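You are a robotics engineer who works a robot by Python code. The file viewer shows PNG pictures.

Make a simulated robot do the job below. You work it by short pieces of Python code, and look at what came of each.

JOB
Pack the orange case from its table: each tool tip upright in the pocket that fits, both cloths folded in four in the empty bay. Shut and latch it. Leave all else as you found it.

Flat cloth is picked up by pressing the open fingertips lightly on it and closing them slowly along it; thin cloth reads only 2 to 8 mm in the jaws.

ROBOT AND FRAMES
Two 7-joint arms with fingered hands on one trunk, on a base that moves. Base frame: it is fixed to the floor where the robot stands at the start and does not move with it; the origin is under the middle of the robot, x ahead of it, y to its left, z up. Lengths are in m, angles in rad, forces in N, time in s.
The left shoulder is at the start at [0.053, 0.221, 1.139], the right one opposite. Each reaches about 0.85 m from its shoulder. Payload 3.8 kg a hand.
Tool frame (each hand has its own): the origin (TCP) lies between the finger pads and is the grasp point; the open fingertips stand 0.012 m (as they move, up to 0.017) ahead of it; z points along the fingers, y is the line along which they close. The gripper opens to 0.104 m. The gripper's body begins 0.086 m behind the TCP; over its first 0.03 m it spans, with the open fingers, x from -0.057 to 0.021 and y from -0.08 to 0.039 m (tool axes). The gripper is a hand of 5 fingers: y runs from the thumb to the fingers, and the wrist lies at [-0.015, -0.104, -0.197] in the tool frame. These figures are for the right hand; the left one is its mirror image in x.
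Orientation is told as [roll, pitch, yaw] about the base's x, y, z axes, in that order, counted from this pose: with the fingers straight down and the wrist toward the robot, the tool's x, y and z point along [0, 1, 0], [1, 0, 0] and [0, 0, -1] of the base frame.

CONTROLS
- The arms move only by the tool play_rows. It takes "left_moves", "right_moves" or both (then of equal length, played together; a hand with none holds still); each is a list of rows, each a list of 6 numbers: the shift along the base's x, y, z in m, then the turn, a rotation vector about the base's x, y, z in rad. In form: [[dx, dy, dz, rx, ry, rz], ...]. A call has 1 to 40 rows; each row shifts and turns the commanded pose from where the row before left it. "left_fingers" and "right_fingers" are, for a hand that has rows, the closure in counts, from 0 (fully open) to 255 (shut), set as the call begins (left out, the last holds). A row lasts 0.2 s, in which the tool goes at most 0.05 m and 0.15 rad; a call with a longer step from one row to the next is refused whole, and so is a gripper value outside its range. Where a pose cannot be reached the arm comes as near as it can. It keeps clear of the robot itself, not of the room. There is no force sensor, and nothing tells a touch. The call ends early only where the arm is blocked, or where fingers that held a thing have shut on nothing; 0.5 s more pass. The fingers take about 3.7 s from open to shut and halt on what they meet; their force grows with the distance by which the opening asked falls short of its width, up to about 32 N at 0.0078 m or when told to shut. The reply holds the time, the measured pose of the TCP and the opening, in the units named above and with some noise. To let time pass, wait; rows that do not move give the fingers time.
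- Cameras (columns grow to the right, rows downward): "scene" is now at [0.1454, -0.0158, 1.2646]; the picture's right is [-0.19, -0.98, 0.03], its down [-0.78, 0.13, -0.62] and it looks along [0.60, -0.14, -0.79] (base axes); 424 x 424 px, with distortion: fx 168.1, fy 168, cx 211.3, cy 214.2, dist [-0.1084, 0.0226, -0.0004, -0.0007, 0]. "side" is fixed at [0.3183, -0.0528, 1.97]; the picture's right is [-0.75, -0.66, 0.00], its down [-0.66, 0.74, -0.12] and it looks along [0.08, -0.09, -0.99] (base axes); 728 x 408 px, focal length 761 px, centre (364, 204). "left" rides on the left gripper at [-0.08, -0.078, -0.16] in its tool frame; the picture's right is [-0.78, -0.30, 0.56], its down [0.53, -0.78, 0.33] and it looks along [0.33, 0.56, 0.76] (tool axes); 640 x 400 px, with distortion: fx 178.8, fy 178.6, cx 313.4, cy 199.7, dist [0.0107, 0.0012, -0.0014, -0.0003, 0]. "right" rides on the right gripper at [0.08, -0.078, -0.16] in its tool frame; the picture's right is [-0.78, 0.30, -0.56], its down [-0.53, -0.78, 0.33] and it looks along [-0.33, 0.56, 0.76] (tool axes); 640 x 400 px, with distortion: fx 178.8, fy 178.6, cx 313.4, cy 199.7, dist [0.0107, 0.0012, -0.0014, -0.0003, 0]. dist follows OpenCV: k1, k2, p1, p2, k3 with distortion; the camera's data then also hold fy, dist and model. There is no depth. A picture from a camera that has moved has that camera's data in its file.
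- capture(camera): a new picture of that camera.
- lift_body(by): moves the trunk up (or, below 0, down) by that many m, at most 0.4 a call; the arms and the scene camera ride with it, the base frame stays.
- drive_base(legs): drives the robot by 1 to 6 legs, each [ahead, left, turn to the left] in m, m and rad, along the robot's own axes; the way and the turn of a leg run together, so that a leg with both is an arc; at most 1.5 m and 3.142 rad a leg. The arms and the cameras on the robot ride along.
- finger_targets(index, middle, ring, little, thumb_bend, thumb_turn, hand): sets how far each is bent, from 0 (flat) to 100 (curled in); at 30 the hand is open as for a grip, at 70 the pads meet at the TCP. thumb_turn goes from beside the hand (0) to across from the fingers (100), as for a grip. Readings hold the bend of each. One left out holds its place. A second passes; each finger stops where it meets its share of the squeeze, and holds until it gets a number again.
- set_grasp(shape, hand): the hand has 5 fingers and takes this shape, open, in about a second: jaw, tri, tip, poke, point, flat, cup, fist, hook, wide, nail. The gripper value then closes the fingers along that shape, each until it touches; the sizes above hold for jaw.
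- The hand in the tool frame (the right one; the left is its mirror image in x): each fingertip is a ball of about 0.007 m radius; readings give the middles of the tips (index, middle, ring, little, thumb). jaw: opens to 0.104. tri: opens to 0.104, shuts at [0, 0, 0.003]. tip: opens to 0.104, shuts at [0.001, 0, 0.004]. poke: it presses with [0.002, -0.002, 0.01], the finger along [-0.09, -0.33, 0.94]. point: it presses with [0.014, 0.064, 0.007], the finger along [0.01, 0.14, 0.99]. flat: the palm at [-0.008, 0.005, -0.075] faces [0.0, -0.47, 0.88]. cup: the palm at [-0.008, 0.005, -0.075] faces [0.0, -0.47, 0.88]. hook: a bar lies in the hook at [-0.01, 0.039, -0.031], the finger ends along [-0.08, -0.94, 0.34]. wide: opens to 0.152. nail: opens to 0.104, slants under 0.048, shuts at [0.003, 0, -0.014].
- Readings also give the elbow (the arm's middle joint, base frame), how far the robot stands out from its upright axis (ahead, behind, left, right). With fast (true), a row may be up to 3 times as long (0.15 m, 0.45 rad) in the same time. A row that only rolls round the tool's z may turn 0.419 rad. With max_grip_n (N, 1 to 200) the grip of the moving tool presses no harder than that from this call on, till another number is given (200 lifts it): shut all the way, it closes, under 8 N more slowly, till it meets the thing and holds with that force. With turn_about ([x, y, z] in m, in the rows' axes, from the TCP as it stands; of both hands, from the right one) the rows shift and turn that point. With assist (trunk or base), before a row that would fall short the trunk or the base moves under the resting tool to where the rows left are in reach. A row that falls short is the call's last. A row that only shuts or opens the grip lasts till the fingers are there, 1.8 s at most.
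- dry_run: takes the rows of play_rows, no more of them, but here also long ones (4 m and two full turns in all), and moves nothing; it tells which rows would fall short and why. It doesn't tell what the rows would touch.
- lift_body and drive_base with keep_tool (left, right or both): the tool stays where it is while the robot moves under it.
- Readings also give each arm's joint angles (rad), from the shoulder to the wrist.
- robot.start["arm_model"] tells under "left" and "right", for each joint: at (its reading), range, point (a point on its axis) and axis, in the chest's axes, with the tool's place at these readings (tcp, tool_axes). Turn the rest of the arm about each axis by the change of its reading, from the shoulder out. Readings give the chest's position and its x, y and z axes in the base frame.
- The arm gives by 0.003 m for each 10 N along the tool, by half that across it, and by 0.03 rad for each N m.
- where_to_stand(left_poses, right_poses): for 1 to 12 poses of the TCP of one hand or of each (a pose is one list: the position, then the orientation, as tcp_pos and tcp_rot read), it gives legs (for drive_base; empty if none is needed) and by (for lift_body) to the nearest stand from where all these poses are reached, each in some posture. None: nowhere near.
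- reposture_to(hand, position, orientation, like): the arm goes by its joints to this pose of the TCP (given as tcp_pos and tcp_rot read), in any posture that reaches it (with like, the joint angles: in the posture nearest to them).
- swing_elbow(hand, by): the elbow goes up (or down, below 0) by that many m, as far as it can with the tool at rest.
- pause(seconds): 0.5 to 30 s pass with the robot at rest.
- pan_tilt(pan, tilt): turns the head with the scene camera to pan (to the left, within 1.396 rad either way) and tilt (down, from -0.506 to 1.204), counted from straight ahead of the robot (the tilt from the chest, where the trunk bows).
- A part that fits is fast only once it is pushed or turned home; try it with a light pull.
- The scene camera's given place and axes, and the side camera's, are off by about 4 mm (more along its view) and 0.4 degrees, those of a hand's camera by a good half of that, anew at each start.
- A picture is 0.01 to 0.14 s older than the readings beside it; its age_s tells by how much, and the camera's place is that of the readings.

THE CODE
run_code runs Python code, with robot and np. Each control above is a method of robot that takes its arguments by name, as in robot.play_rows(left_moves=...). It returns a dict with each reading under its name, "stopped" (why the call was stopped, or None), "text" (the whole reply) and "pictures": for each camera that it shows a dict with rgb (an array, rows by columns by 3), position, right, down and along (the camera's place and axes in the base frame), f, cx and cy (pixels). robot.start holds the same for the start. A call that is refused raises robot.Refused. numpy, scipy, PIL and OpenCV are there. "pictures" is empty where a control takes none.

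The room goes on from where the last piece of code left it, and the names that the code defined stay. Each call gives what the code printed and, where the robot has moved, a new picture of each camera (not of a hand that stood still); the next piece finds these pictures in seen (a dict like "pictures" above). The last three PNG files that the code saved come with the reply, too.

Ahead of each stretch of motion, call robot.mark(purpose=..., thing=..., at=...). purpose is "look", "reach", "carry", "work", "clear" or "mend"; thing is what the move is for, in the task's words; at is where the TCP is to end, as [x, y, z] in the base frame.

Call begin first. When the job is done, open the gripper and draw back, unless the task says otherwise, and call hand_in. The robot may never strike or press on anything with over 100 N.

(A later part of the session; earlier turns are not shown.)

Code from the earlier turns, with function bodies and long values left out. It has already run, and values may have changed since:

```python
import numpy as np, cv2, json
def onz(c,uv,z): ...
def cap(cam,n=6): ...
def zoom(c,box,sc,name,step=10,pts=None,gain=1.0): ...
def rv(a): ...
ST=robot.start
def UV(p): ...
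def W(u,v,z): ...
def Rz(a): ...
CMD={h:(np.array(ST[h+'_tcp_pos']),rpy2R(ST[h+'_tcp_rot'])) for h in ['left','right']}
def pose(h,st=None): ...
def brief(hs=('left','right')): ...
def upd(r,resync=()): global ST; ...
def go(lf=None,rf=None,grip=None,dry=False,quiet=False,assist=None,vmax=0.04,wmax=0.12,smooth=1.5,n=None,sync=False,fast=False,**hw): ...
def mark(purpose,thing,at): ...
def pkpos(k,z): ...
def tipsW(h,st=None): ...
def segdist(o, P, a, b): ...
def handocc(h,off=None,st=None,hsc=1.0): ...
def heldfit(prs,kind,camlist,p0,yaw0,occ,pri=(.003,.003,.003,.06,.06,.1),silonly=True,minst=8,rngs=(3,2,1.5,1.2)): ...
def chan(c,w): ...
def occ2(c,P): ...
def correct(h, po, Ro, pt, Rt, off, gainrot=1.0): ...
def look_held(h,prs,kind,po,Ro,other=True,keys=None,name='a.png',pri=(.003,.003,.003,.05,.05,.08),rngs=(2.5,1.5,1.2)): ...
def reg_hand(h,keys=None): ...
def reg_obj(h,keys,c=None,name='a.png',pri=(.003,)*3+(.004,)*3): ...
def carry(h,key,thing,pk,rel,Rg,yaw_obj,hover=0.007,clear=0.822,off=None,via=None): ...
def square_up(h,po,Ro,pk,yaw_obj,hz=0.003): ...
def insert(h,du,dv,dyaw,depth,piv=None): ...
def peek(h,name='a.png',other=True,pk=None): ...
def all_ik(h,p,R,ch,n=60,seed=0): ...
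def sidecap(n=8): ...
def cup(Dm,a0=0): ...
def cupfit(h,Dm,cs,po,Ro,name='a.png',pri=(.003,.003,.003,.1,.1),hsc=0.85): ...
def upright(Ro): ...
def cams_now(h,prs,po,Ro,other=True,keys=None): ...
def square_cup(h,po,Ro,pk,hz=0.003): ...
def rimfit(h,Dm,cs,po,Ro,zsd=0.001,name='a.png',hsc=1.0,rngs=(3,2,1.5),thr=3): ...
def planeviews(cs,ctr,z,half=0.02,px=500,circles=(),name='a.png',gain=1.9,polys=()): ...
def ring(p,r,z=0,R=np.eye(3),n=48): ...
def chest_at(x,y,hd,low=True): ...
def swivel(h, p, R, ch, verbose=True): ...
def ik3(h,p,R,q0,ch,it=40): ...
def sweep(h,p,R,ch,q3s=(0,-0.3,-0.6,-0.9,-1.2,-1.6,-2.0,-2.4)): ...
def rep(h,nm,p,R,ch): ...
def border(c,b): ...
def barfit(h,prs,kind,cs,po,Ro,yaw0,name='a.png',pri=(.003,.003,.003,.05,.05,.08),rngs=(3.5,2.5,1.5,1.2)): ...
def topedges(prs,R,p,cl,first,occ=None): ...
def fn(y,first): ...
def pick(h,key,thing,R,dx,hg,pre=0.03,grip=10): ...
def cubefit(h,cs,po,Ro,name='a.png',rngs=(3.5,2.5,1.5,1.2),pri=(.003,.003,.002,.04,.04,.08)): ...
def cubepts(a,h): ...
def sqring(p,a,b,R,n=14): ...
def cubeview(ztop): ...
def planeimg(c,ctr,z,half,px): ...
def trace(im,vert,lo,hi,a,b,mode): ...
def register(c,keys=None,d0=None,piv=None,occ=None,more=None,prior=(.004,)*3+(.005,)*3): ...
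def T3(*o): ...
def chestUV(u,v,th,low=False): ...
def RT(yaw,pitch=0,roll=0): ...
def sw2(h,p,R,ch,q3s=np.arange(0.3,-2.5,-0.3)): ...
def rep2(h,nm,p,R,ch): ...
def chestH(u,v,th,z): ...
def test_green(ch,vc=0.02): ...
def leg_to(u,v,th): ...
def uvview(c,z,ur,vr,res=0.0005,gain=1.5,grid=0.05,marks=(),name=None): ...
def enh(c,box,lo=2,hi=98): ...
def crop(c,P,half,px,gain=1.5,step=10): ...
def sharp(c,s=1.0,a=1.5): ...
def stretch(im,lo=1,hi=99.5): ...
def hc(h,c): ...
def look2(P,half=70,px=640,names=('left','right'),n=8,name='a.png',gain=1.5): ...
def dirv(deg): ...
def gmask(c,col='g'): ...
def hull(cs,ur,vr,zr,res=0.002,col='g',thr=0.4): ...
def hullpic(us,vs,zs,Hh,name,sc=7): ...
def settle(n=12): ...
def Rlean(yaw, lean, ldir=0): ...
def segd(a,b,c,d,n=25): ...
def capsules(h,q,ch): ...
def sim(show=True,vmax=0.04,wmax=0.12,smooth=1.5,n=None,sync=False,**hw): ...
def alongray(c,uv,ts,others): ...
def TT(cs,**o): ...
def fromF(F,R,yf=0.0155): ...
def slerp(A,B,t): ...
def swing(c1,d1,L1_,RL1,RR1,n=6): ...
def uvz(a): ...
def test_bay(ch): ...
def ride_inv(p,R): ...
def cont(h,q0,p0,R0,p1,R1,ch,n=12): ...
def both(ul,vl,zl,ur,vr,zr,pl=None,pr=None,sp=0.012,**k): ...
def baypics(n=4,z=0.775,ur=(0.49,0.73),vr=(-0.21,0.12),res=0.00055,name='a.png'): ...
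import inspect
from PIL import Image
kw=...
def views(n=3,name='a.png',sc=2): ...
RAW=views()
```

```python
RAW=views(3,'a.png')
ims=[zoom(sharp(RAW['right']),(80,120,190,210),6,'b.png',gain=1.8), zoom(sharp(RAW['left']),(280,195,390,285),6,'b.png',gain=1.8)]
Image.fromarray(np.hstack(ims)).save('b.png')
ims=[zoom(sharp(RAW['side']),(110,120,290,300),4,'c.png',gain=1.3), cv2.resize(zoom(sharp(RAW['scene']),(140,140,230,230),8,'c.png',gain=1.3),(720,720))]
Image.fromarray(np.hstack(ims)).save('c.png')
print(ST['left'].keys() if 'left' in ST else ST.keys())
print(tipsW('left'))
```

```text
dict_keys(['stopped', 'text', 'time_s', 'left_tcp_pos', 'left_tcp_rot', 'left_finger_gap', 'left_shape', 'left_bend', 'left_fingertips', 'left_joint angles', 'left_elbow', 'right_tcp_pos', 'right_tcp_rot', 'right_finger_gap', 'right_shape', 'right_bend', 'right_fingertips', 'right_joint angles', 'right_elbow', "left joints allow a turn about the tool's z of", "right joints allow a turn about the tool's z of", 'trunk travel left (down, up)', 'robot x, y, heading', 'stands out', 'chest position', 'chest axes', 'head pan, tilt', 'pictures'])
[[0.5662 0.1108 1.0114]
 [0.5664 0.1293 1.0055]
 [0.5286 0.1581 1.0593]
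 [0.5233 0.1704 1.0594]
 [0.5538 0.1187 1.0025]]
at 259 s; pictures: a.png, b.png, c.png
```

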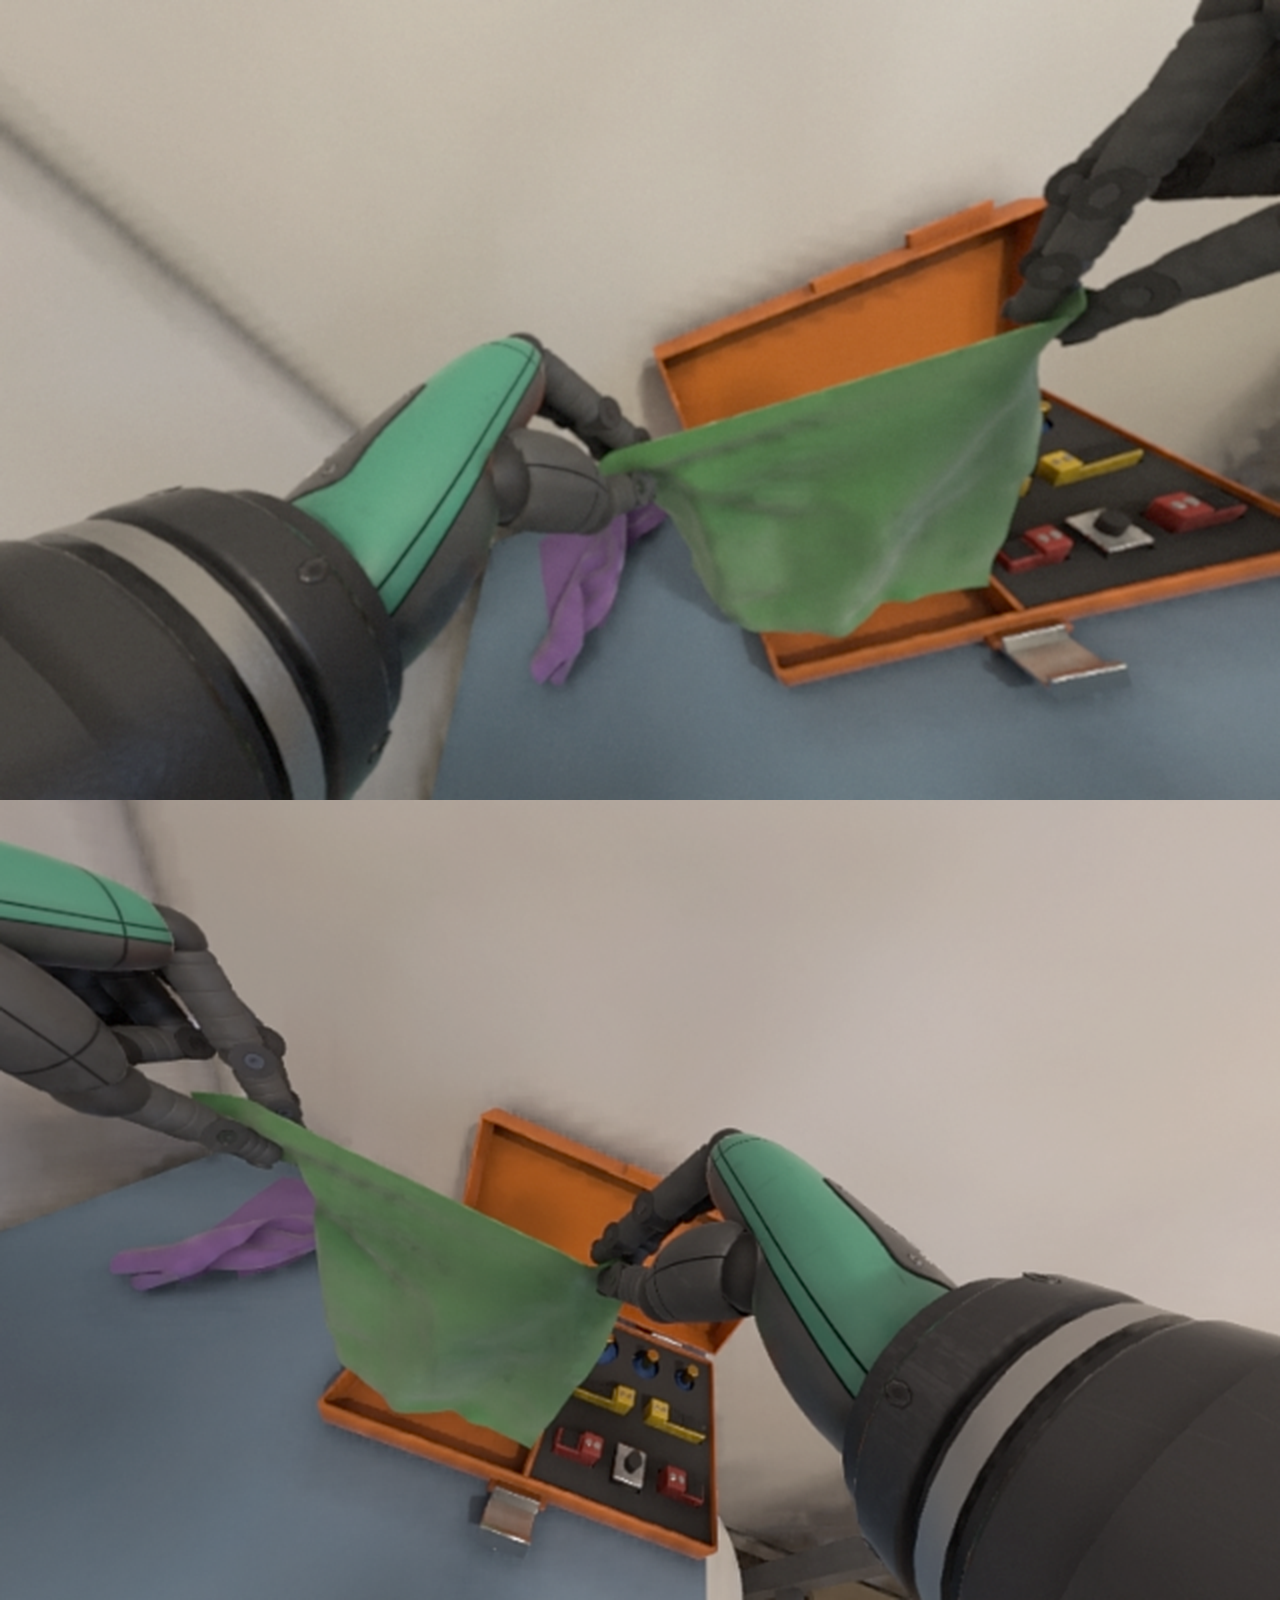

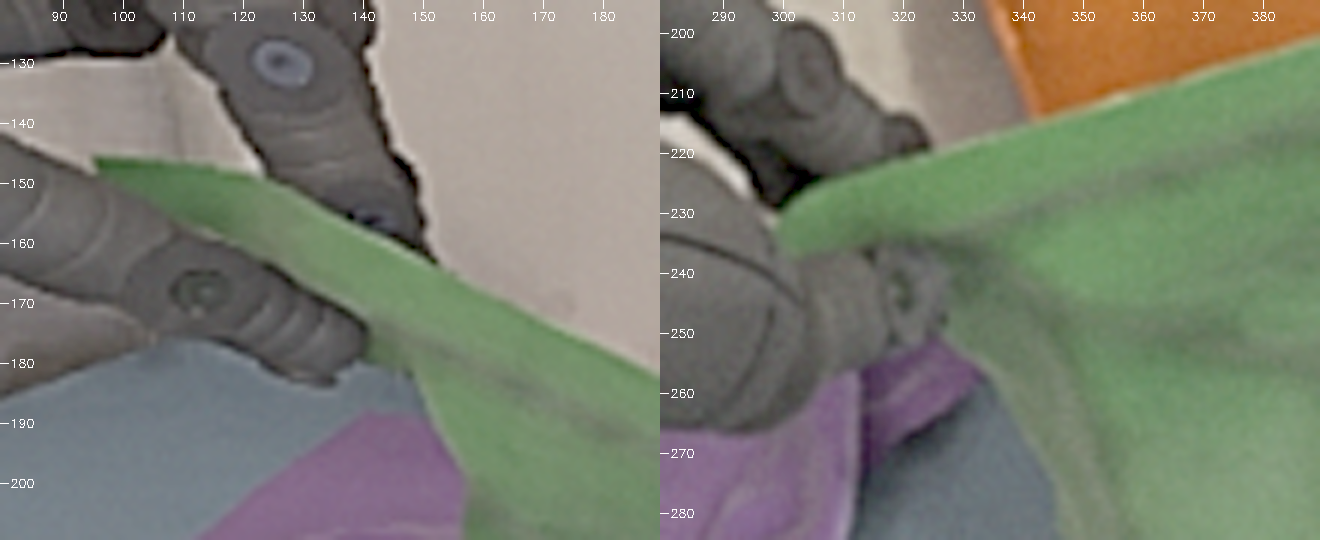

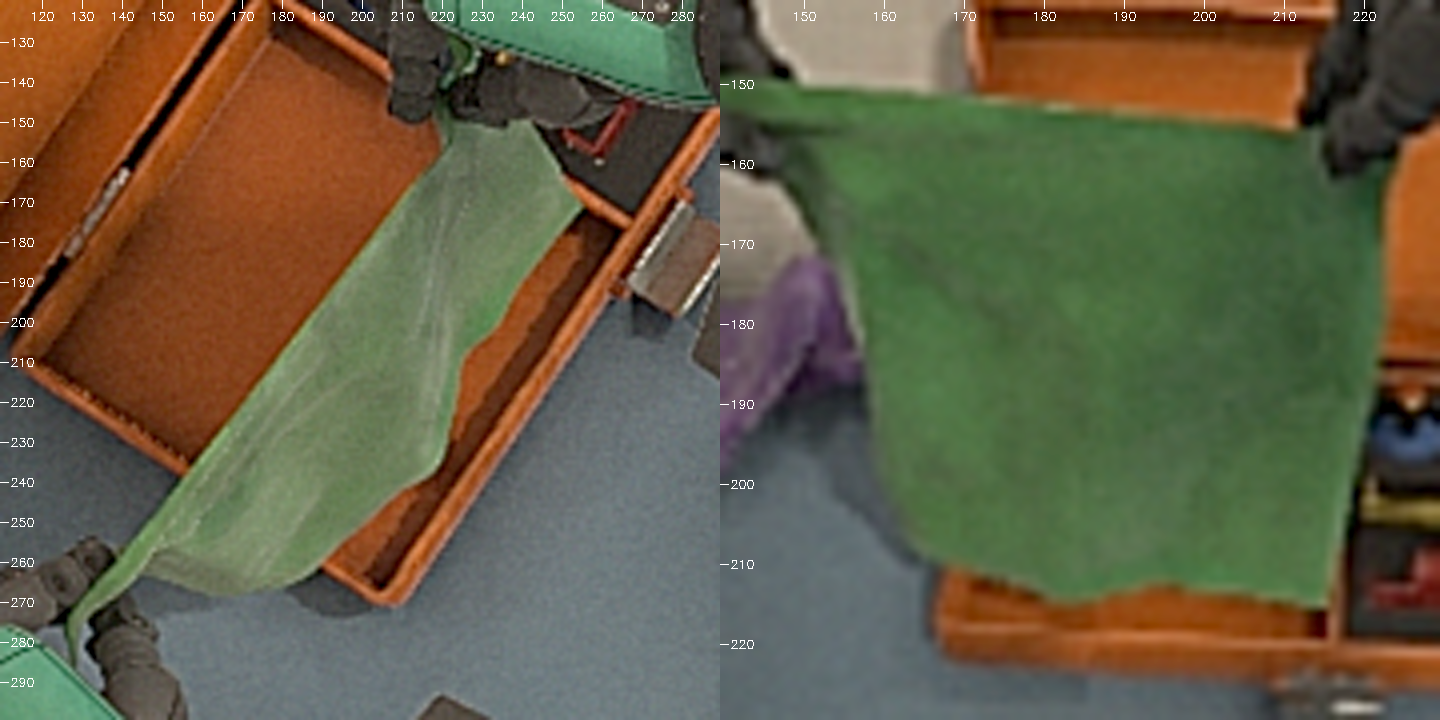

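```python
sc=RAW['scene']; sd=RAW['side']
for z in (0.75,0.85,0.95):
    print(z,[np.round(UV(onz(sc,p,z)),3) for p in [(382,178),(424,180),(424,222),(380,183)]])
print('side cam',UV(sd['position']))
for p in [(728,0),(728,408),(364,408),(600,0),(560,30)]:
    print(p,np.round(UV(onz(sd,p,0.0)),2),np.round(UV(onz(sd,p,0.85)),2))
im=zoom(sharp(sc),(240,120,424,340),5,'a.png',step=20,gain=1.3)
im=zoom(sharp(sd),(400,0,728,200),4,'b.png',step=20,gain=1.3)
for h in('left','right'):
    print(h,[j['range'] for j in robot.start['arm_model'][h]['joints']] if 'joints' in robot.start['arm_model'][h] else robot.start['arm_model'][h])
```

```text
0.75 [array([[ 0.916, -1.107]]), array([[ 0.928, -1.388]]), array([[ 0.61 , -1.115]]), array([[ 0.869, -1.062]])]
0.85 [array([[ 0.775, -0.922]]), array([[ 0.784, -1.148]]), array([[ 0.528, -0.928]]), array([[ 0.737, -0.886]])]
0.95 [array([[ 0.633, -0.736]]), array([[ 0.641, -0.908]]), array([[ 0.446, -0.741]]), array([[ 0.604, -0.709]])]
side cam [ 0.3064 -0.1012]
(728, 0) [[-0.08 -1.29]] [[ 0.08 -0.78]]
(728, 408) [[-0.61 -0.36]] [[-0.22 -0.25]]
(364, 408) [[0.16 0.14]] [[0.22 0.04]]
(600, 0) [[ 0.21 -1.1 ]] [[ 0.25 -0.67]]
(560, 30) [[ 0.25 -0.97]] [[ 0.28 -0.6 ]]
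left {'at': [1.09432, 0.38781, -0.67509, 1.74097, 0.48293, -1.73084, 0.69482], 'range': [[-1.15192, 2.96706], [-0.40143, 2.56563], [-2.56563, 2.56563], [0.03491, 2.51327], [-2.86234, 2.86234], [-2.00713, 2.00713], [-3.00197, 3.00197]], 'point': [[0.0397, 0.1522, 0.0002], [0.0397, 0.2212, 0.0002], [0.1118, 0.2543, -0.037], [0.2967, 0.3145, -0.1064], [0.3677, 0.256, -0.0478], [0.4614, 0.1146, 0.097], [0.5007, 0.1151, 0.0585]], 'axis': [[0.0, -1.0, 0.0001], [0.4584, 0.0001, 0.8887], [-0.8227, -0.3781, 0.4244], [-0.0242, -0.7227, -0.6908], [-0.4203, 0.6343, -0.6489], [-0.4427, -0.7676, -0.4636], [-0.715, -0.0099, 0.6991]], 'slides': [False, False, False, False, False, False, False], 'tcp': [0.5944, 0.1018, -0.0825], 'tool_axes': [[-0.0064, 1.0, 0.0076], [0.9886, 0.0052, 0.1503], [0.1502, 0.0085, -0.9886]]}
right {'at': [-0.20228, 2.25636, -0.20246, 2.13698, 0.86149, -0.31311, 1.42646], 'range': [[-1.15192, 2.96706], [-0.40143, 2.56563], [-2.56563, 2.56563], [0.03491, 2.51327], [-2.86234, 2.86234], [-2.00713, 2.00713], [-3.00197, 3.00197]], 'point': [[0.0397, -0.152, 0.0002], [0.0397, -0.221, 0.0002], [0.0508, -0.2888, 0.0546], [0.1042, -0.4508, 0.1711], [0.1972, -0.4399, 0.1152], [0.3568, -0.3713, -0.0247], [0.3964, -0.3711, -0.0629]], 'axis': [[0.0, -1.0, 0.0001], [-0.9797, 0.0, 0.2007], [0.127, -0.774, 0.6203], [0.3492, 0.6203, 0.7024], [0.7154, 0.3077, -0.6273], [0.6867, -0.1436, 0.7127], [0.7204, 0.0029, -0.6935]], 'slides': [False, False, False, False, False, False, False], 'tcp': [0.491, -0.3556, -0.203], 'tool_axes': [[-0.0023, 1.0, 0.0018], [0.9874, 0.002, 0.158], [0.158, 0.0021, -0.9874]]}
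at 259 s; pictures: a.png, b.png
```

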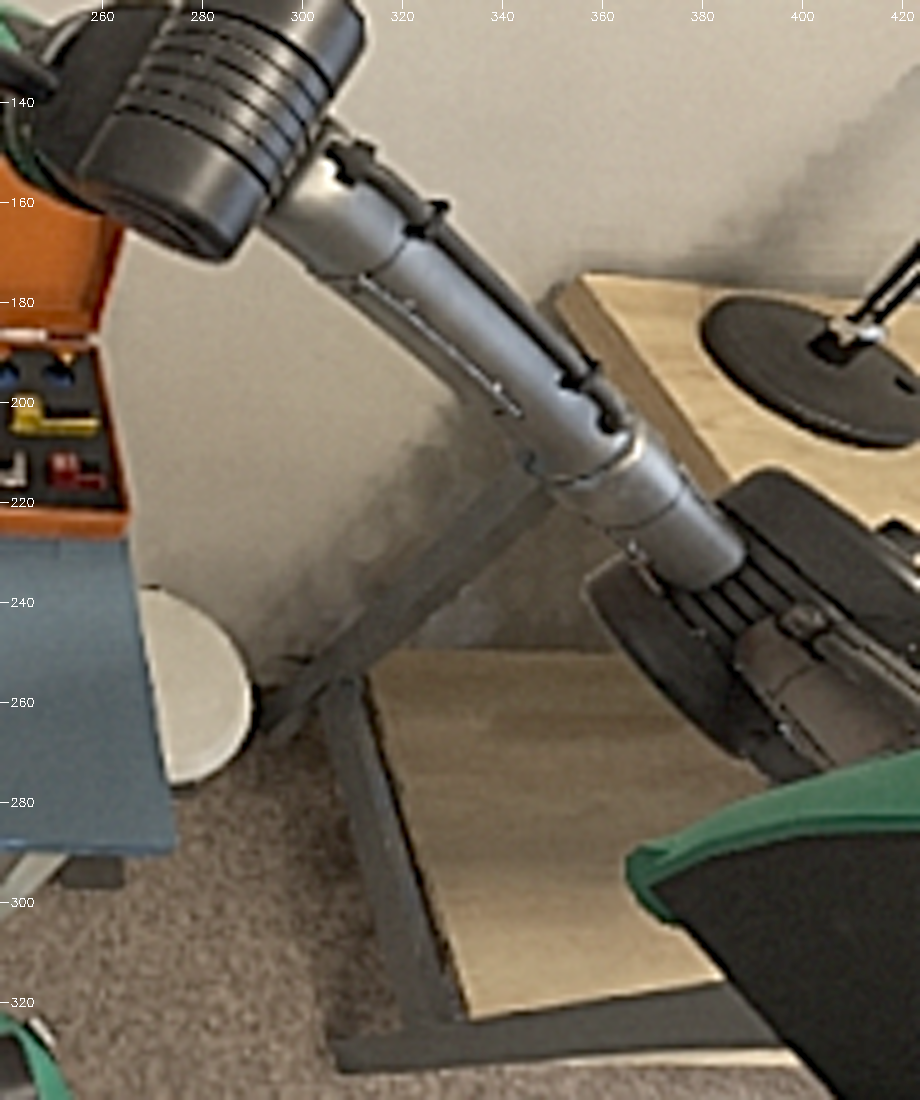

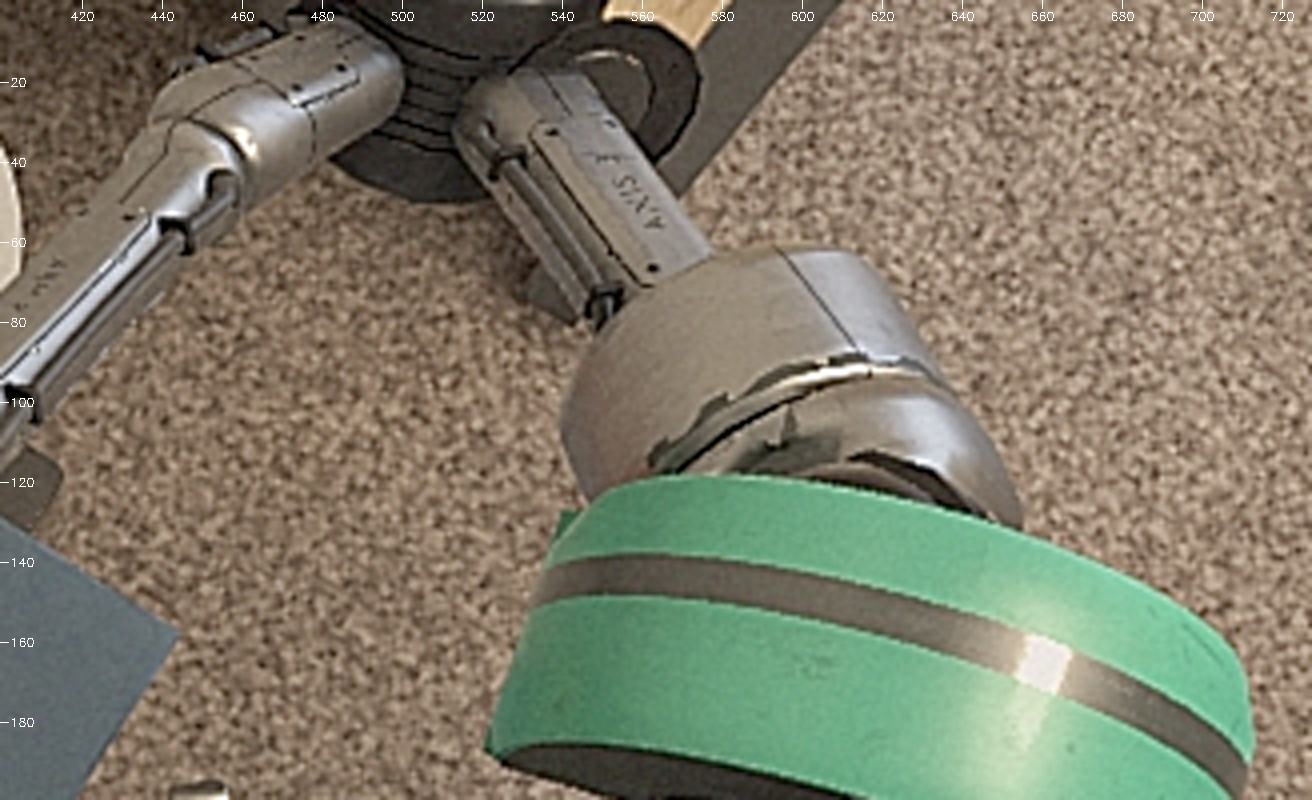

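```python
def runseq(h,q,wps,ch,p0=None,R0=None,show=True):
    out=[]
    for nm,p,R in wps:
        q,ep,er,pts=cont(h,q,p0,R0,p,R,ch)
        C=capsules(h,q,ch); e=C['elbow'][0]; w=C['wrist'][0]
        wl=ch[1].T@(w-ch[0]); el=ch[1].T@(e-ch[0])
        if show: print('  ',h[0],nm.ljust(7),'err %.3f %.2f'%(ep,er),'q',q.round(2),'elb',UV(e).round(2),e[2].round(2),'wr',UV(w).round(2),w[2].round(2),'wr_ch',wl.round(2),'el_ch',el.round(2))
        p0,R0=p,R; out.append(q)
    return out
def ridden(h,u,v,th):
    x,y,hd=ST['robot x, y, heading']; b1=W(u,v,0); Rr=Rz(np.radians(9+th)-hd); p,R=CMD[h]
    return b1+Rr@(p-np.array([x,y,0])), Rr@R
for (bu,bv,bt) in [(-0.12,-0.20,-3),(-0.16,-0.22,0),(-0.12,-0.168,-8)]:
    ch=chestUV(bu,bv,bt); print('base',bu,bv,bt)
    p0,R0=ridden('left',bu,bv,bt); print('   left rides to',UV(p0).round(3),' right',UV(ridden('right',bu,bv,bt)[0]).round(3))
    runseq('left',np.array(ST['left_joint angles']),[('hang',W(0.29,-0.185,0.90),RT(4,22,-18)),('out',W(0.47,-0.185,0.86),RT(4,22,-18)),('back',W(0.31,-0.185,0.785),RT(0,45,-18))],ch,p0,R0)
    p0,R0=ridden('right',bu,bv,bt)
    runseq('right',np.array(ST['right_joint angles']),[('hang',W(0.29,-0.385,0.92),RT(0,22,20)),('out',W(0.47,-0.385,0.87),RT(0,22,20)),('back',W(0.30,-0.385,0.785),RT(0,45,20)),
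        ('pinch2',W(0.35,-0.37,0.762),RT(55,55,0)),('top',W(0.35,-0.28,0.87),RT(60,25,0)),('fold2',W(0.35,-0.175,0.79),RT(65,-5,0)),('pinch3',W(0.305,-0.21,0.77),RT(10,60,0)),('bay',W(0.585,-0.085,0.805),RT(10,55,0))],ch,p0,R0)
```

```text
base -0.12 -0.2 -3
   left rides to [ 0.445 -0.156]  right [ 0.386 -0.346]
   l hang    err 0.000 0.00 q [-0.44  0.22 -0.4   2.43 -0.5  -0.28  0.91] elb [-0.19  0.08] 0.89 wr [ 0.1  -0.08] 0.93 wr_ch [ 0.23  0.13 -0.18] el_ch [-0.06  0.27 -0.27]
   l out     err 0.000 0.00 q [ 0.19  0.23 -0.39  1.83 -0.28 -0.26  0.98] elb [-0.02  0.07] 0.85 wr [ 0.28 -0.08] 0.89 wr_ch [ 0.41  0.14 -0.19] el_ch [ 0.12  0.28 -0.28]
   l back    err 0.000 0.00 q [-0.34 -0.03 -0.18  1.74 -0.48  0.68  0.66] elb [-0.17  0.01] 0.87 wr [ 0.13 -0.06] 0.74 wr_ch [ 0.28  0.15 -0.37] el_ch [-0.03  0.21 -0.28]
   r hang    err 0.000 0.00 q [ 0.07  1.56 -0.75  2.46 -1.17 -0.8   2.83] elb [-0.07 -0.72] 1.11 wr [ 0.09 -0.49] 0.95 wr_ch [ 0.24 -0.27 -0.16] el_ch [ 0.06 -0.51 -0.02]
   r out     err 0.000 0.00 q [ 0.48  0.92 -0.76  1.81 -1.06 -0.29  2.58] elb [-0.01 -0.65] 0.96 wr [ 0.27 -0.49] 0.9 wr_ch [ 0.43 -0.26 -0.19] el_ch [ 0.15 -0.44 -0.16]
   r back    err 0.006 0.08 q [ 0.98  1.01 -2.06  1.78 -1.62 -1.47  2.98] elb [ 0.03 -0.66] 1.01 wr [ 0.1  -0.48] 0.74 wr_ch [ 0.28 -0.27 -0.36] el_ch [ 0.18 -0.45 -0.11]
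   r pinch2  err 0.082 0.43 q [ 1.    0.83 -2.06  1.46 -2.06 -1.43  2.98] elb [ 0.06 -0.63] 0.99 wr [ 0.16 -0.49] 0.7 wr_ch [ 0.34 -0.28 -0.39] el_ch [ 0.21 -0.42 -0.13]
   r top     err 0.167 0.41 q [ 1.    0.98 -2.06  1.86 -1.99 -1.04  2.98] elb [ 0.04 -0.66] 1.01 wr [ 0.1  -0.45] 0.76 wr_ch [ 0.27 -0.24 -0.35] el_ch [ 0.19 -0.45 -0.11]
   r fold2   err 0.000 0.00 q [ 1.25  0.66 -1.56  1.62 -1.23  0.47  2.63] elb [ 0.14 -0.59] 1.03 wr [ 0.34 -0.35] 0.93 wr_ch [ 0.48 -0.12 -0.14] el_ch [ 0.28 -0.38 -0.08]
   r pinch3  err 0.000 0.00 q [ 0.63  0.49 -1.69  1.41 -1.85 -1.45  2.61] elb [ 0.04 -0.54] 0.9 wr [ 0.12 -0.3 ] 0.68 wr_ch [ 0.3  -0.09 -0.42] el_ch [ 0.2  -0.33 -0.22]
   r bay     err 0.038 0.07 q [ 1.05 -0.16 -1.68  0.46 -1.54 -1.02  2.97] elb [ 0.14 -0.36] 0.96 wr [ 0.37 -0.2 ] 0.77 wr_ch [ 0.52  0.02 -0.3 ] el_ch [ 0.28 -0.14 -0.14]
base -0.16 -0.22 0
   left rides to [ 0.402 -0.146]  right [ 0.353 -0.339]
   l hang    err 0.000 0.00 q [-0.27  0.22 -0.39  2.33 -0.35 -0.35  0.87] elb [-0.2   0.05] 0.87 wr [ 0.09 -0.09] 0.93 wr_ch [ 0.27  0.13 -0.17] el_ch [-0.01  0.27 -0.28]
   l out     err 0.000 0.00 q [ 0.33  0.18 -0.41  1.67 -0.19 -0.24  0.92] elb [-0.03  0.04] 0.86 wr [ 0.27 -0.09] 0.89 wr_ch [ 0.45  0.13 -0.19] el_ch [ 0.16  0.26 -0.27]
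   l back    err 0.000 0.00 q [-0.19  0.01 -0.22  1.64 -0.37  0.63  0.66] elb [-0.18 -0.  ] 0.85 wr [ 0.12 -0.07] 0.74 wr_ch [ 0.33  0.15 -0.36] el_ch [ 0.01  0.22 -0.29]
   r hang    err 0.000 0.00 q [-0.28  1.33 -0.27  2.39 -1.11 -0.58  2.65] elb [-0.11 -0.72] 1.06 wr [ 0.1  -0.49] 0.95 wr_ch [ 0.27 -0.27 -0.16] el_ch [ 0.05 -0.5  -0.08]
   r out     err 0.000 0.00 q [ 0.44  0.77 -0.59  1.69 -1.   -0.13  2.39] elb [-0.02 -0.63] 0.93 wr [ 0.28 -0.49] 0.9 wr_ch [ 0.46 -0.27 -0.18] el_ch [ 0.16 -0.41 -0.19]
   r back    err 0.000 0.00 q [-0.2  -0.17  0.29  1.65 -0.9   0.95  1.31] elb [-0.18 -0.4 ] 0.86 wr [ 0.11 -0.49] 0.73 wr_ch [ 0.32 -0.27 -0.37] el_ch [ 0.01 -0.18 -0.29]
   r pinch2  err 0.000 0.00 q [ 0.56  0.21  0.08  0.59 -0.94  1.7   1.18] elb [ 0.03 -0.5 ] 0.89 wr [ 0.29 -0.58] 0.7 wr_ch [ 0.5  -0.36 -0.38] el_ch [ 0.22 -0.28 -0.23]
   r top     err 0.000 0.00 q [ 0.38  0.37 -0.18  1.61 -1.34  1.11  2.09] elb [-0.02 -0.54] 0.88 wr [ 0.31 -0.49] 0.91 wr_ch [ 0.48 -0.27 -0.16] el_ch [ 0.17 -0.32 -0.24]
   r fold2   err 0.000 0.00 q [ 0.68  0.28 -0.61  1.43 -1.84  1.09  2.55] elb [ 0.06 -0.5 ] 0.9 wr [ 0.35 -0.35] 0.93 wr_ch [ 0.52 -0.13 -0.14] el_ch [ 0.24 -0.28 -0.21]
   r pinch3  err 0.000 0.00 q [-0.11 -0.33  0.    1.34 -0.7   1.07  0.47] elb [-0.15 -0.35] 0.86 wr [ 0.12 -0.31] 0.69 wr_ch [ 0.34 -0.09 -0.41] el_ch [ 0.04 -0.13 -0.28]
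   r bay     err 0.053 0.09 q [ 0.94 -0.38 -0.01  0.24 -0.27  0.84  0.12] elb [ 0.11 -0.33] 0.97 wr [ 0.35 -0.21] 0.79 wr_ch [ 0.55  0.01 -0.28] el_ch [ 0.28 -0.11 -0.14]
base -0.12 -0.168 -8
   left rides to [ 0.446 -0.173]  right [ 0.371 -0.357]
   l hang    err 0.000 0.00 q [-0.46  0.21 -0.4   2.43 -0.54 -0.27  0.91] elb [-0.17  0.11] 0.89 wr [ 0.1  -0.06] 0.93 wr_ch [ 0.22  0.13 -0.18] el_ch [-0.06  0.27 -0.27]
   l out     err 0.000 0.00 q [ 0.17  0.28 -0.38  1.86 -0.3  -0.25  0.99] elb [0.01 0.11] 0.86 wr [ 0.28 -0.06] 0.89 wr_ch [ 0.41  0.16 -0.2 ] el_ch [ 0.11  0.29 -0.28]
   l back    err 0.000 0.00 q [-0.36 -0.06 -0.16  1.76 -0.52  0.68  0.63] elb [-0.15  0.04] 0.87 wr [ 0.14 -0.05] 0.74 wr_ch [ 0.28  0.15 -0.36] el_ch [-0.03  0.2  -0.28]
   r hang    err 0.000 0.00 q [-0.21  1.45 -0.39  2.43 -1.09 -0.66  2.76] elb [-0.13 -0.68] 1.08 wr [ 0.09 -0.47] 0.95 wr_ch [ 0.26 -0.27 -0.16] el_ch [ 0.06 -0.51 -0.05]
   r out     err 0.000 0.00 q [ 0.5   0.81 -0.72  1.76 -0.81 -0.23  2.31] elb [-0.03 -0.6 ] 0.94 wr [ 0.27 -0.47] 0.9 wr_ch [ 0.44 -0.25 -0.18] el_ch [ 0.16 -0.42 -0.18]
   r back    err 0.000 0.00 q [-0.24 -0.17  0.27  1.68 -0.9   0.95  1.41] elb [-0.18 -0.34] 0.86 wr [ 0.1  -0.47] 0.73 wr_ch [ 0.31 -0.27 -0.37] el_ch [-0.   -0.18 -0.29]
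   r pinch2  err 0.000 0.00 q [ 0.5   0.19  0.07  0.68 -0.92  1.68  1.31] elb [ 0.02 -0.47] 0.88 wr [ 0.27 -0.57] 0.69 wr_ch [ 0.49 -0.34 -0.39] el_ch [ 0.2  -0.28 -0.24]
   r top     err 0.000 0.00 q [ 0.29  0.37 -0.18  1.71 -1.35  1.08  2.15] elb [-0.04 -0.5 ] 0.87 wr [ 0.28 -0.49] 0.91 wr_ch [ 0.46 -0.26 -0.17] el_ch [ 0.15 -0.32 -0.25]
   r fold2   err 0.000 0.00 q [ 0.56  0.31 -0.62  1.63 -1.93  1.07  2.65] elb [ 0.03 -0.48] 0.89 wr [ 0.32 -0.34] 0.93 wr_ch [ 0.47 -0.11 -0.14] el_ch [ 0.21 -0.29 -0.23]
   r pinch3  err 0.000 0.00 q [-0.21 -0.32 -0.04  1.38 -0.65  1.12  0.56] elb [-0.15 -0.29] 0.87 wr [ 0.12 -0.29] 0.68 wr_ch [ 0.3  -0.09 -0.42] el_ch [ 0.01 -0.13 -0.28]
   r bay     err 0.038 0.07 q [ 0.89 -0.38 -0.64  0.25  0.42  0.92  0.06] elb [ 0.11 -0.3 ] 0.96 wr [ 0.36 -0.18] 0.77 wr_ch [ 0.51  0.05 -0.3 ] el_ch [ 0.26 -0.1  -0.15]
at 259 s; pictures: none, as the robot has not moved
```

```python
ch=chestUV(-0.16,-0.22,0)
p0,R0=ridden('left',-0.16,-0.22,0)
q,ep,er,pts=cont('left',np.array(ST['left_joint angles']),p0,R0,W(0.29,-0.185,0.90),RT(4,22,-18),ch)
print(np.round(pts,3)); print(W(0.29,-0.185,0.90)+RT(4,22,-18)@np.array([0.015,-0.104,-0.197]))
print(capsules('left',q,ch))
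```

```text
[[-0.095 -0.084  1.139]
 [-0.106 -0.016  1.139]
 [-0.143 -0.002  1.061]
 [-0.205  0.023  0.865]
 [-0.1   -0.009  0.867]
 [ 0.104 -0.071  0.932]
 [ 0.158 -0.08   0.93 ]]
[ 0.1045 -0.0712  0.9317]
{'upper': (array([-0.1059, -0.0156,  1.1388]), array([-0.2047,  0.0226,  0.8651]), 0.06), 'elbow': (array([-0.2047,  0.0226,  0.8651]), array([-0.2047,  0.0226,  0.8651]), 0.078), 'fore': (array([-0.2047,  0.0226,  0.8651]), array([ 0.104 , -0.0711,  0.9316]), 0.04), 'wrist': (array([ 0.104 , -0.0711,  0.9316]), array([ 0.104 , -0.0711,  0.9316]), 0.06), 'palm': (array([ 0.104 , -0.0711,  0.9316]), array([ 0.2561, -0.089 ,  0.94  ]), 0.045), 'cam': (array([ 0.1254, -0.1633,  0.9791]), array([ 0.1254, -0.1633,  0.9791]), 0.027), 'boom': (array([ 0.1254, -0.1633,  0.9791]), array([ 0.135 , -0.0901,  0.9368]), 0.012), 'fing': (array([ 0.3113, -0.0955,  0.9535]), array([ 0.3222, -0.1346,  0.9068]), 0.018), 'thumb': (array([ 0.2377, -0.1193,  0.9118]), array([ 0.3086, -0.1401,  0.8932]), 0.016)}
at 259 s; pictures: none, as the robot has not moved
```

```python
R0=np.array([[0,1,0],[1,0,0],[0,0,-1.]]).T
_RREF=R0.copy()
def Rd(yaw=0,pitch=0,roll=0):
    return Rz(np.radians(yaw))@rv([0,-np.radians(pitch),0])@rv([np.radians(roll),0,0])@_RREF
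print(np.abs(RT(4,22,-18)-CMD['left'][1]).max(), np.abs(RT(0,22,20)-pose('right')[1]).max())
def standtest(bu,bv,bt):
    ch=chestUV(bu,bv,bt); print('base',bu,bv,bt)
    pa,Ra=ridden('left',bu,bv,bt); print('   left rides to',UV(pa).round(3),' right',UV(ridden('right',bu,bv,bt)[0]).round(3))
    runseq('left',np.array(ST['left_joint angles']),[('hang',W(0.29,-0.185,0.90),RT(4,22,-18)),('out',W(0.47,-0.185,0.86),RT(4,22,-18)),('back',W(0.31,-0.185,0.785),RT(0,45,-18))],ch,pa,Ra)
    pa,Ra=ridden('right',bu,bv,bt)
    runseq('right',np.array(ST['right_joint angles']),[('hang',W(0.29,-0.385,0.92),RT(0,22,20)),('out',W(0.47,-0.385,0.87),RT(0,22,20)),('back',W(0.30,-0.385,0.785),RT(0,45,20)),
        ('pinch2',W(0.35,-0.37,0.762),RT(55,55,0)),('top',W(0.35,-0.28,0.87),RT(60,25,0)),('fold2',W(0.35,-0.175,0.79),RT(65,-5,0)),('pinch3',W(0.305,-0.21,0.77),RT(10,60,0)),('bay',W(0.585,-0.085,0.805),RT(10,55,0))],ch,pa,Ra)
for b_ in [(-0.12,-0.20,-3),(-0.16,-0.22,0),(-0.12,-0.168,-8)]: standtest(*b_)
```

```text
3.3306690738754696e-16 0.0028224984695107425
base -0.12 -0.2 -3
   left rides to [ 0.445 -0.156]  right [ 0.386 -0.346]
   l hang    err 0.007 0.01 q [ 0.18  0.43 -0.75  2.49 -0.35 -1.37  1.03] elb [-0.02  0.12] 0.87 wr [ 0.12 -0.13] 1.03 wr_ch [ 0.24  0.09 -0.08] el_ch [ 0.11  0.33 -0.26]
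   l out     err 0.000 0.00 q [ 0.52  0.33 -0.62  1.9  -0.06 -1.06  0.95] elb [0.07 0.09] 0.88 wr [ 0.3  -0.12] 0.99 wr_ch [ 0.42  0.1  -0.09] el_ch [ 0.2   0.3  -0.23]
   l back    err 0.000 0.00 q [-0.24  0.38 -0.61  2.09 -1.29 -0.52  1.61] elb [-0.13  0.11] 0.87 wr [ 0.11 -0.11] 0.84 wr_ch [ 0.25  0.1  -0.27] el_ch [-0.    0.31 -0.28]
   r hang    err 0.024 0.04 q [ 0.56  1.54 -0.81  2.49  0.24 -0.6   1.58] elb [-0.06 -0.72] 1.12 wr [ 0.15 -0.48] 1.04 wr_ch [ 0.28 -0.26 -0.06] el_ch [ 0.07 -0.51 -0.02]
   r out     err 0.000 0.00 q [ 0.84  0.98 -0.93  1.89  0.49 -0.62  1.08] elb [ 0.04 -0.66] 1.01 wr [ 0.31 -0.47] 1.0 wr_ch [ 0.44 -0.24 -0.08] el_ch [ 0.19 -0.45 -0.11]
   r back    err 0.000 0.00 q [-0.48  0.38 -0.06  2.14 -1.31  0.08  1.82] elb [-0.22 -0.52] 0.9 wr [ 0.1  -0.47] 0.84 wr_ch [ 0.26 -0.25 -0.27] el_ch [-0.06 -0.33 -0.25]
   r pinch2  err 0.000 0.00 q [ 0.04  0.38 -0.01  1.53 -1.06  1.03  1.38] elb [-0.08 -0.53] 0.87 wr [ 0.24 -0.56] 0.79 wr_ch [ 0.41 -0.34 -0.3 ] el_ch [ 0.08 -0.33 -0.27]
   r top     err 0.000 0.00 q [ 0.43  0.7  -0.45  2.03 -1.85  0.91  2.6 ] elb [ 0.   -0.61] 0.92 wr [ 0.27 -0.44] 1.0 wr_ch [ 0.41 -0.22 -0.08] el_ch [ 0.16 -0.4  -0.2 ]
   r fold2   err 0.000 0.00 q [ 0.82  0.3  -0.9   1.67 -2.3   1.31  2.9 ] elb [ 0.11 -0.5 ] 0.93 wr [ 0.33 -0.26] 1.0 wr_ch [ 0.45 -0.04 -0.08] el_ch [ 0.26 -0.28 -0.18]
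   r pinch3  err 0.000 0.00 q [-0.34  0.03 -0.51  1.82 -2.6  -0.42  2.4 ] elb [-0.19 -0.41] 0.87 wr [ 0.09 -0.26] 0.78 wr_ch [ 0.25 -0.05 -0.33] el_ch [-0.03 -0.21 -0.28]
   r bay     err 0.000 0.00 q [ 0.83 -0.38 -0.6   0.55 -2.04 -0.52  2.21] elb [ 0.11 -0.31] 0.95 wr [ 0.37 -0.14] 0.83 wr_ch [ 0.51  0.09 -0.24] el_ch [ 0.25 -0.1  -0.16]
base -0.16 -0.22 0
   left rides to [ 0.402 -0.146]  right [ 0.353 -0.339]
   l hang    err 0.000 0.00 q [ 0.25  0.43 -0.66  2.41 -0.18 -1.3   0.96] elb [-0.06  0.11] 0.87 wr [ 0.12 -0.12] 1.03 wr_ch [ 0.28  0.1  -0.07] el_ch [ 0.13  0.33 -0.26]
   l out     err 0.000 0.00 q [ 0.62  0.28 -0.61  1.72  0.02 -0.98  0.86] elb [0.04 0.06] 0.9 wr [ 0.3  -0.12] 0.99 wr_ch [ 0.46  0.1  -0.09] el_ch [ 0.23  0.28 -0.22]
   l back    err 0.000 0.00 q [-0.19  0.22 -0.47  2.01 -1.04 -0.3   1.3 ] elb [-0.18  0.05] 0.86 wr [ 0.11 -0.11] 0.84 wr_ch [ 0.3   0.11 -0.26] el_ch [ 0.01  0.27 -0.29]
   r hang    err 0.004 0.01 q [ 0.39  1.42 -0.59  2.49  0.27 -0.76  1.51] elb [-0.07 -0.73] 1.09 wr [ 0.13 -0.47] 1.05 wr_ch [ 0.29 -0.25 -0.06] el_ch [ 0.09 -0.51 -0.05]
   r out     err 0.000 0.00 q [ 0.79  0.87 -0.81  1.78  0.51 -0.66  0.96] elb [ 0.03 -0.65] 0.99 wr [ 0.31 -0.47] 1.0 wr_ch [ 0.47 -0.25 -0.08] el_ch [ 0.2  -0.43 -0.13]
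   r back    err 0.000 0.00 q [-0.36  0.45 -0.14  2.09 -0.83 -0.06  1.39] elb [-0.21 -0.56] 0.89 wr [ 0.1  -0.47] 0.84 wr_ch [ 0.29 -0.25 -0.27] el_ch [-0.03 -0.34 -0.26]
   r pinch2  err 0.000 0.00 q [ 0.15  0.53 -0.21  1.45 -0.81  0.87  1.26] elb [-0.08 -0.58] 0.88 wr [ 0.24 -0.56] 0.79 wr_ch [ 0.43 -0.34 -0.29] el_ch [ 0.11 -0.36 -0.25]
   r top     err 0.000 0.00 q [ 0.81  0.92 -0.89  1.92 -1.69  0.6   2.7 ] elb [ 0.03 -0.66] 1.0 wr [ 0.27 -0.44] 1.0 wr_ch [ 0.44 -0.22 -0.08] el_ch [ 0.19 -0.44 -0.12]
   r fold2   err 0.000 0.00 q [ 1.07  0.36 -1.14  1.52 -2.1   1.13  2.98] elb [ 0.13 -0.52] 0.98 wr [ 0.33 -0.26] 1.0 wr_ch [ 0.49 -0.04 -0.08] el_ch [ 0.29 -0.3  -0.12]
   r pinch3  err 0.000 0.00 q [-0.21  0.   -0.52  1.74 -2.41 -0.44  2.24] elb [-0.19 -0.43] 0.86 wr [ 0.09 -0.26] 0.78 wr_ch [ 0.29 -0.04 -0.33] el_ch [ 0.   -0.21 -0.29]
   r bay     err 0.018 0.02 q [ 1.04 -0.38 -0.82  0.28 -1.8  -0.58  2.33] elb [ 0.11 -0.31] 0.99 wr [ 0.36 -0.15] 0.84 wr_ch [ 0.54  0.07 -0.22] el_ch [ 0.28 -0.09 -0.12]
base -0.12 -0.168 -8
   left rides to [ 0.446 -0.173]  right [ 0.371 -0.357]
   l hang    err 0.005 0.01 q [ 0.21  0.42 -0.8   2.49 -0.44 -1.46  1.11] elb [0.01 0.14] 0.87 wr [ 0.12 -0.13] 1.03 wr_ch [ 0.24  0.08 -0.08] el_ch [ 0.12  0.32 -0.26]
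   l out     err 0.000 0.00 q [ 0.5   0.36 -0.62  1.93 -0.13 -1.12  1.03] elb [0.09 0.11] 0.89 wr [ 0.3  -0.12] 0.99 wr_ch [ 0.41  0.1  -0.09] el_ch [ 0.2   0.31 -0.23]
   l back    err 0.000 0.00 q [-0.12  0.47 -0.76  2.09 -1.29 -0.76  1.69] elb [-0.07  0.16] 0.87 wr [ 0.11 -0.11] 0.84 wr_ch [ 0.25  0.09 -0.27] el_ch [ 0.03  0.34 -0.27]
   r hang    err 0.003 0.01 q [ 0.38  1.52 -0.6   2.49  0.33 -0.57  1.46] elb [-0.11 -0.69] 1.11 wr [ 0.13 -0.47] 1.05 wr_ch [ 0.29 -0.26 -0.06] el_ch [ 0.07 -0.51 -0.02]
   r out     err 0.000 0.00 q [ 0.81  0.86 -0.84  1.79  0.65 -0.61  0.8 ] elb [ 0.01 -0.62] 0.99 wr [ 0.31 -0.47] 1.0 wr_ch [ 0.47 -0.24 -0.08] el_ch [ 0.2  -0.43 -0.13]
   r back    err 0.000 0.00 q [-0.37  0.58 -0.15  2.08 -0.39  0.04  1.04] elb [-0.22 -0.53] 0.91 wr [ 0.1  -0.47] 0.84 wr_ch [ 0.29 -0.27 -0.27] el_ch [-0.02 -0.38 -0.24]
   r pinch2  err 0.000 0.00 q [ 0.29  0.72 -0.52  1.41 -0.5   0.88  1.11] elb [-0.07 -0.58] 0.92 wr [ 0.24 -0.56] 0.79 wr_ch [ 0.44 -0.34 -0.29] el_ch [ 0.13 -0.4  -0.21]
   r top     err 0.000 0.00 q [ 1.13  1.02 -1.29  1.95 -1.36  0.47  2.49] elb [ 0.02 -0.65] 1.05 wr [ 0.27 -0.44] 1.0 wr_ch [ 0.43 -0.22 -0.08] el_ch [ 0.2  -0.45 -0.07]
   r fold2   err 0.000 0.00 q [ 1.16  0.42 -1.31  1.63 -1.99  1.06  2.98] elb [ 0.13 -0.52] 1.0 wr [ 0.33 -0.26] 1.0 wr_ch [ 0.46 -0.03 -0.08] el_ch [ 0.3  -0.32 -0.1 ]
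   r pinch3  err 0.000 0.00 q [-0.32  0.06 -0.5   1.83 -2.73 -0.36  2.57] elb [-0.21 -0.38] 0.87 wr [ 0.09 -0.26] 0.78 wr_ch [ 0.26 -0.07 -0.33] el_ch [-0.03 -0.23 -0.29]
   r bay     err 0.000 0.00 q [ 0.86 -0.38 -0.72  0.51 -2.   -0.5   2.28] elb [ 0.11 -0.3 ] 0.95 wr [ 0.37 -0.14] 0.83 wr_ch [ 0.51  0.1  -0.24] el_ch [ 0.26 -0.1  -0.15]
at 259 s; pictures: none, as the robot has not moved
```

```python
for nm,o in [('Rcorner',dict(left=(495,293),right=(267,323),side=(255,170),scene=(215.5,215))),('bump',dict(left=(421,318),right=(198,306),side=(218,235))),('Ltip',dict(right=(95,146),side=(128,283)))]:
    p=TT(RAW,**o); print(nm,UV(p).round(3),p[2].round(3))
print(leg_to(-0.17,-0.20,-2))
for h in('left','right'): print(UV(ridden(h,-0.17,-0.20,-2)[0]).round(3))
```

```text
[ 0.5592 -0.1724] 0.787 [4.9, 2.5, 1.1, 0.8]
Rcorner [ 0.559 -0.172] 0.787
[ 0.5501 -0.0546] 0.785 [2.0, 0.7, 1.3]
bump [ 0.55  -0.055] 0.785
[0.5581 0.0447] 1.038 [1.2, 0.5]
Ltip [0.558 0.045] 1.038
[-0.2143298313602754, -0.011826808389420712, -0.26282695236039694]
[ 0.394 -0.146]
[ 0.338 -0.337]
at 259 s; pictures: none, as the robot has not moved
```

```python
mark('carry','green cloth',W(0.37,-0.245,1.07))
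r=robot.lift_body(by=0.05); upd(r,resync=['left','right']); print(r['stopped']); brief()
leg=leg_to(-0.16,-0.205,-2); print(leg)
r=robot.drive_base(legs=[leg]); upd(r,resync=['left','right']); print(r['stopped']); brief()
print(UV(np.r_[ST['robot x, y, heading'][:2],0]), np.degrees(ST['robot x, y, heading'][2])-9)
```

```text
None
left tcp [0.5616 0.1207 1.0598] uv [0.5736 0.0314] rpy [-18.  -22.   12.9] err mm [0. 0. 0.] gap 0.0 elb [0.139  0.2209 0.979 ] v=0.196 q [0.674, 0.41, -0.375, 2.04, 0.529, -1.29, 0.545]
right tcp [ 0.589  -0.0762  1.0784] uv [ 0.5698 -0.1674] rpy [ 20.1 -22.    8.9] err mm [0. 0. 0.] gap 0.0 elb [ 0.3818 -0.4169  0.9831] v=-0.471 q [0.634, 0.518, -0.438, 2.318, 0.225, -1.555, 0.981]
t 260.7 chest [0.0672, -0.1618, 1.1955] base [0.0673, -0.1591, 0.385] stopped: None
[-0.20483083201327903, -0.017784246270263388, -0.26282695236039694]
None
left tcp [ 0.42   -0.0856  1.062 ] uv [ 0.4014 -0.1502] rpy [-18.  -22.2  -2. ] err mm [0. 0. 0.] gap 0.0 elb [0.0399 0.121  0.9789] v=0.113 q [0.674, 0.412, -0.374, 2.042, 0.529, -1.29, 0.543]
right tcp [ 0.3952 -0.283   1.0803] uv [ 0.3461 -0.3413] rpy [ 20.1 -22.1  -6. ] err mm [0. 0. 0.] gap 0.0 elb [ 0.1099 -0.559   0.983 ] v=-0.569 q [0.637, 0.518, -0.44, 2.32, 0.229, -1.559, 0.983]
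t 262.9 chest [-0.131, -0.2313, 1.1957] base [-0.128, -0.2311, 0.13] stopped: None
[-0.1626 -0.2082] -1.5515486632992976
at 263 s; pictures: scene, right, left, side
```

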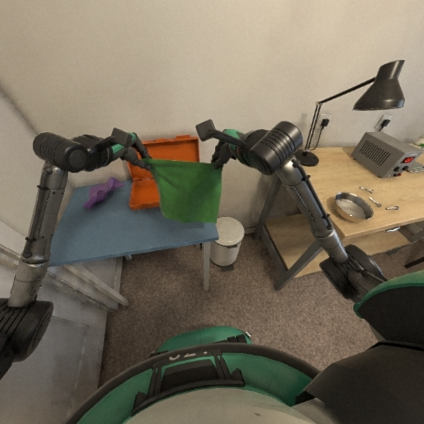

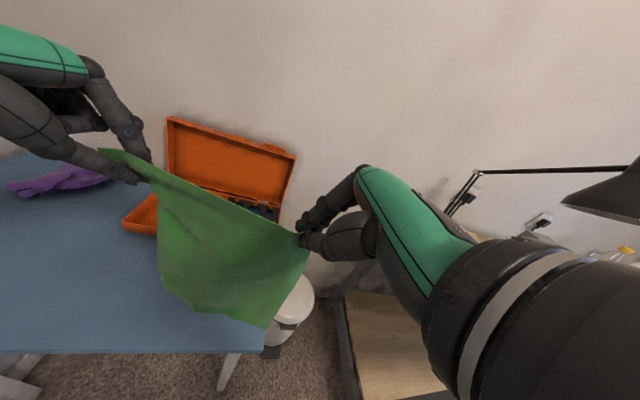

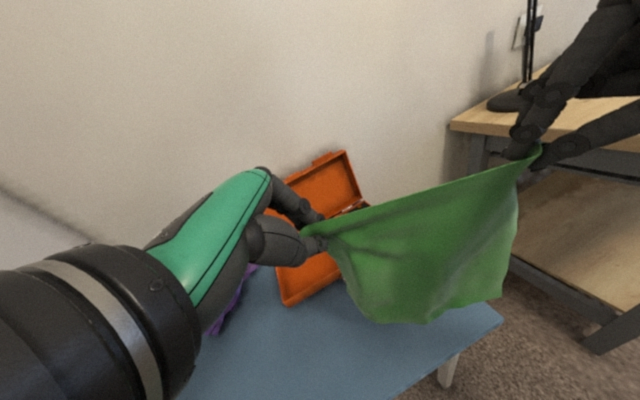

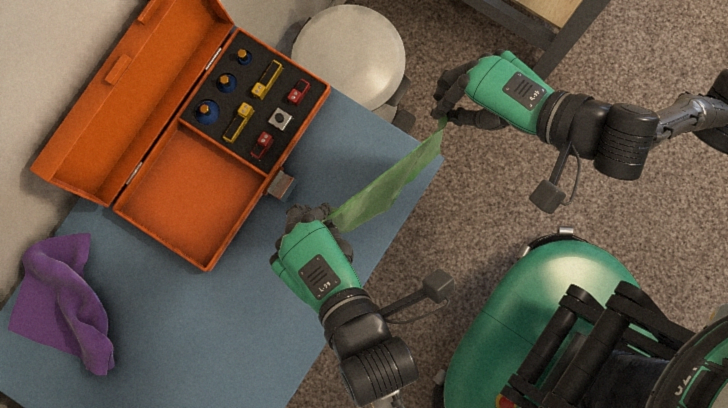

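```python
RAW=views(3,'a.png')
ims=[zoom(sharp(RAW['side']),(300,100,460,260),4.5,'c.png',gain=1.3), cv2.resize(zoom(sharp(RAW['scene']),(135,145,235,245),7.2,'c.png',gain=1.3),(720,720))]
Image.fromarray(np.hstack(ims)).save('c.png')
```

```text
at 267 s; pictures: a.png, c.png
```

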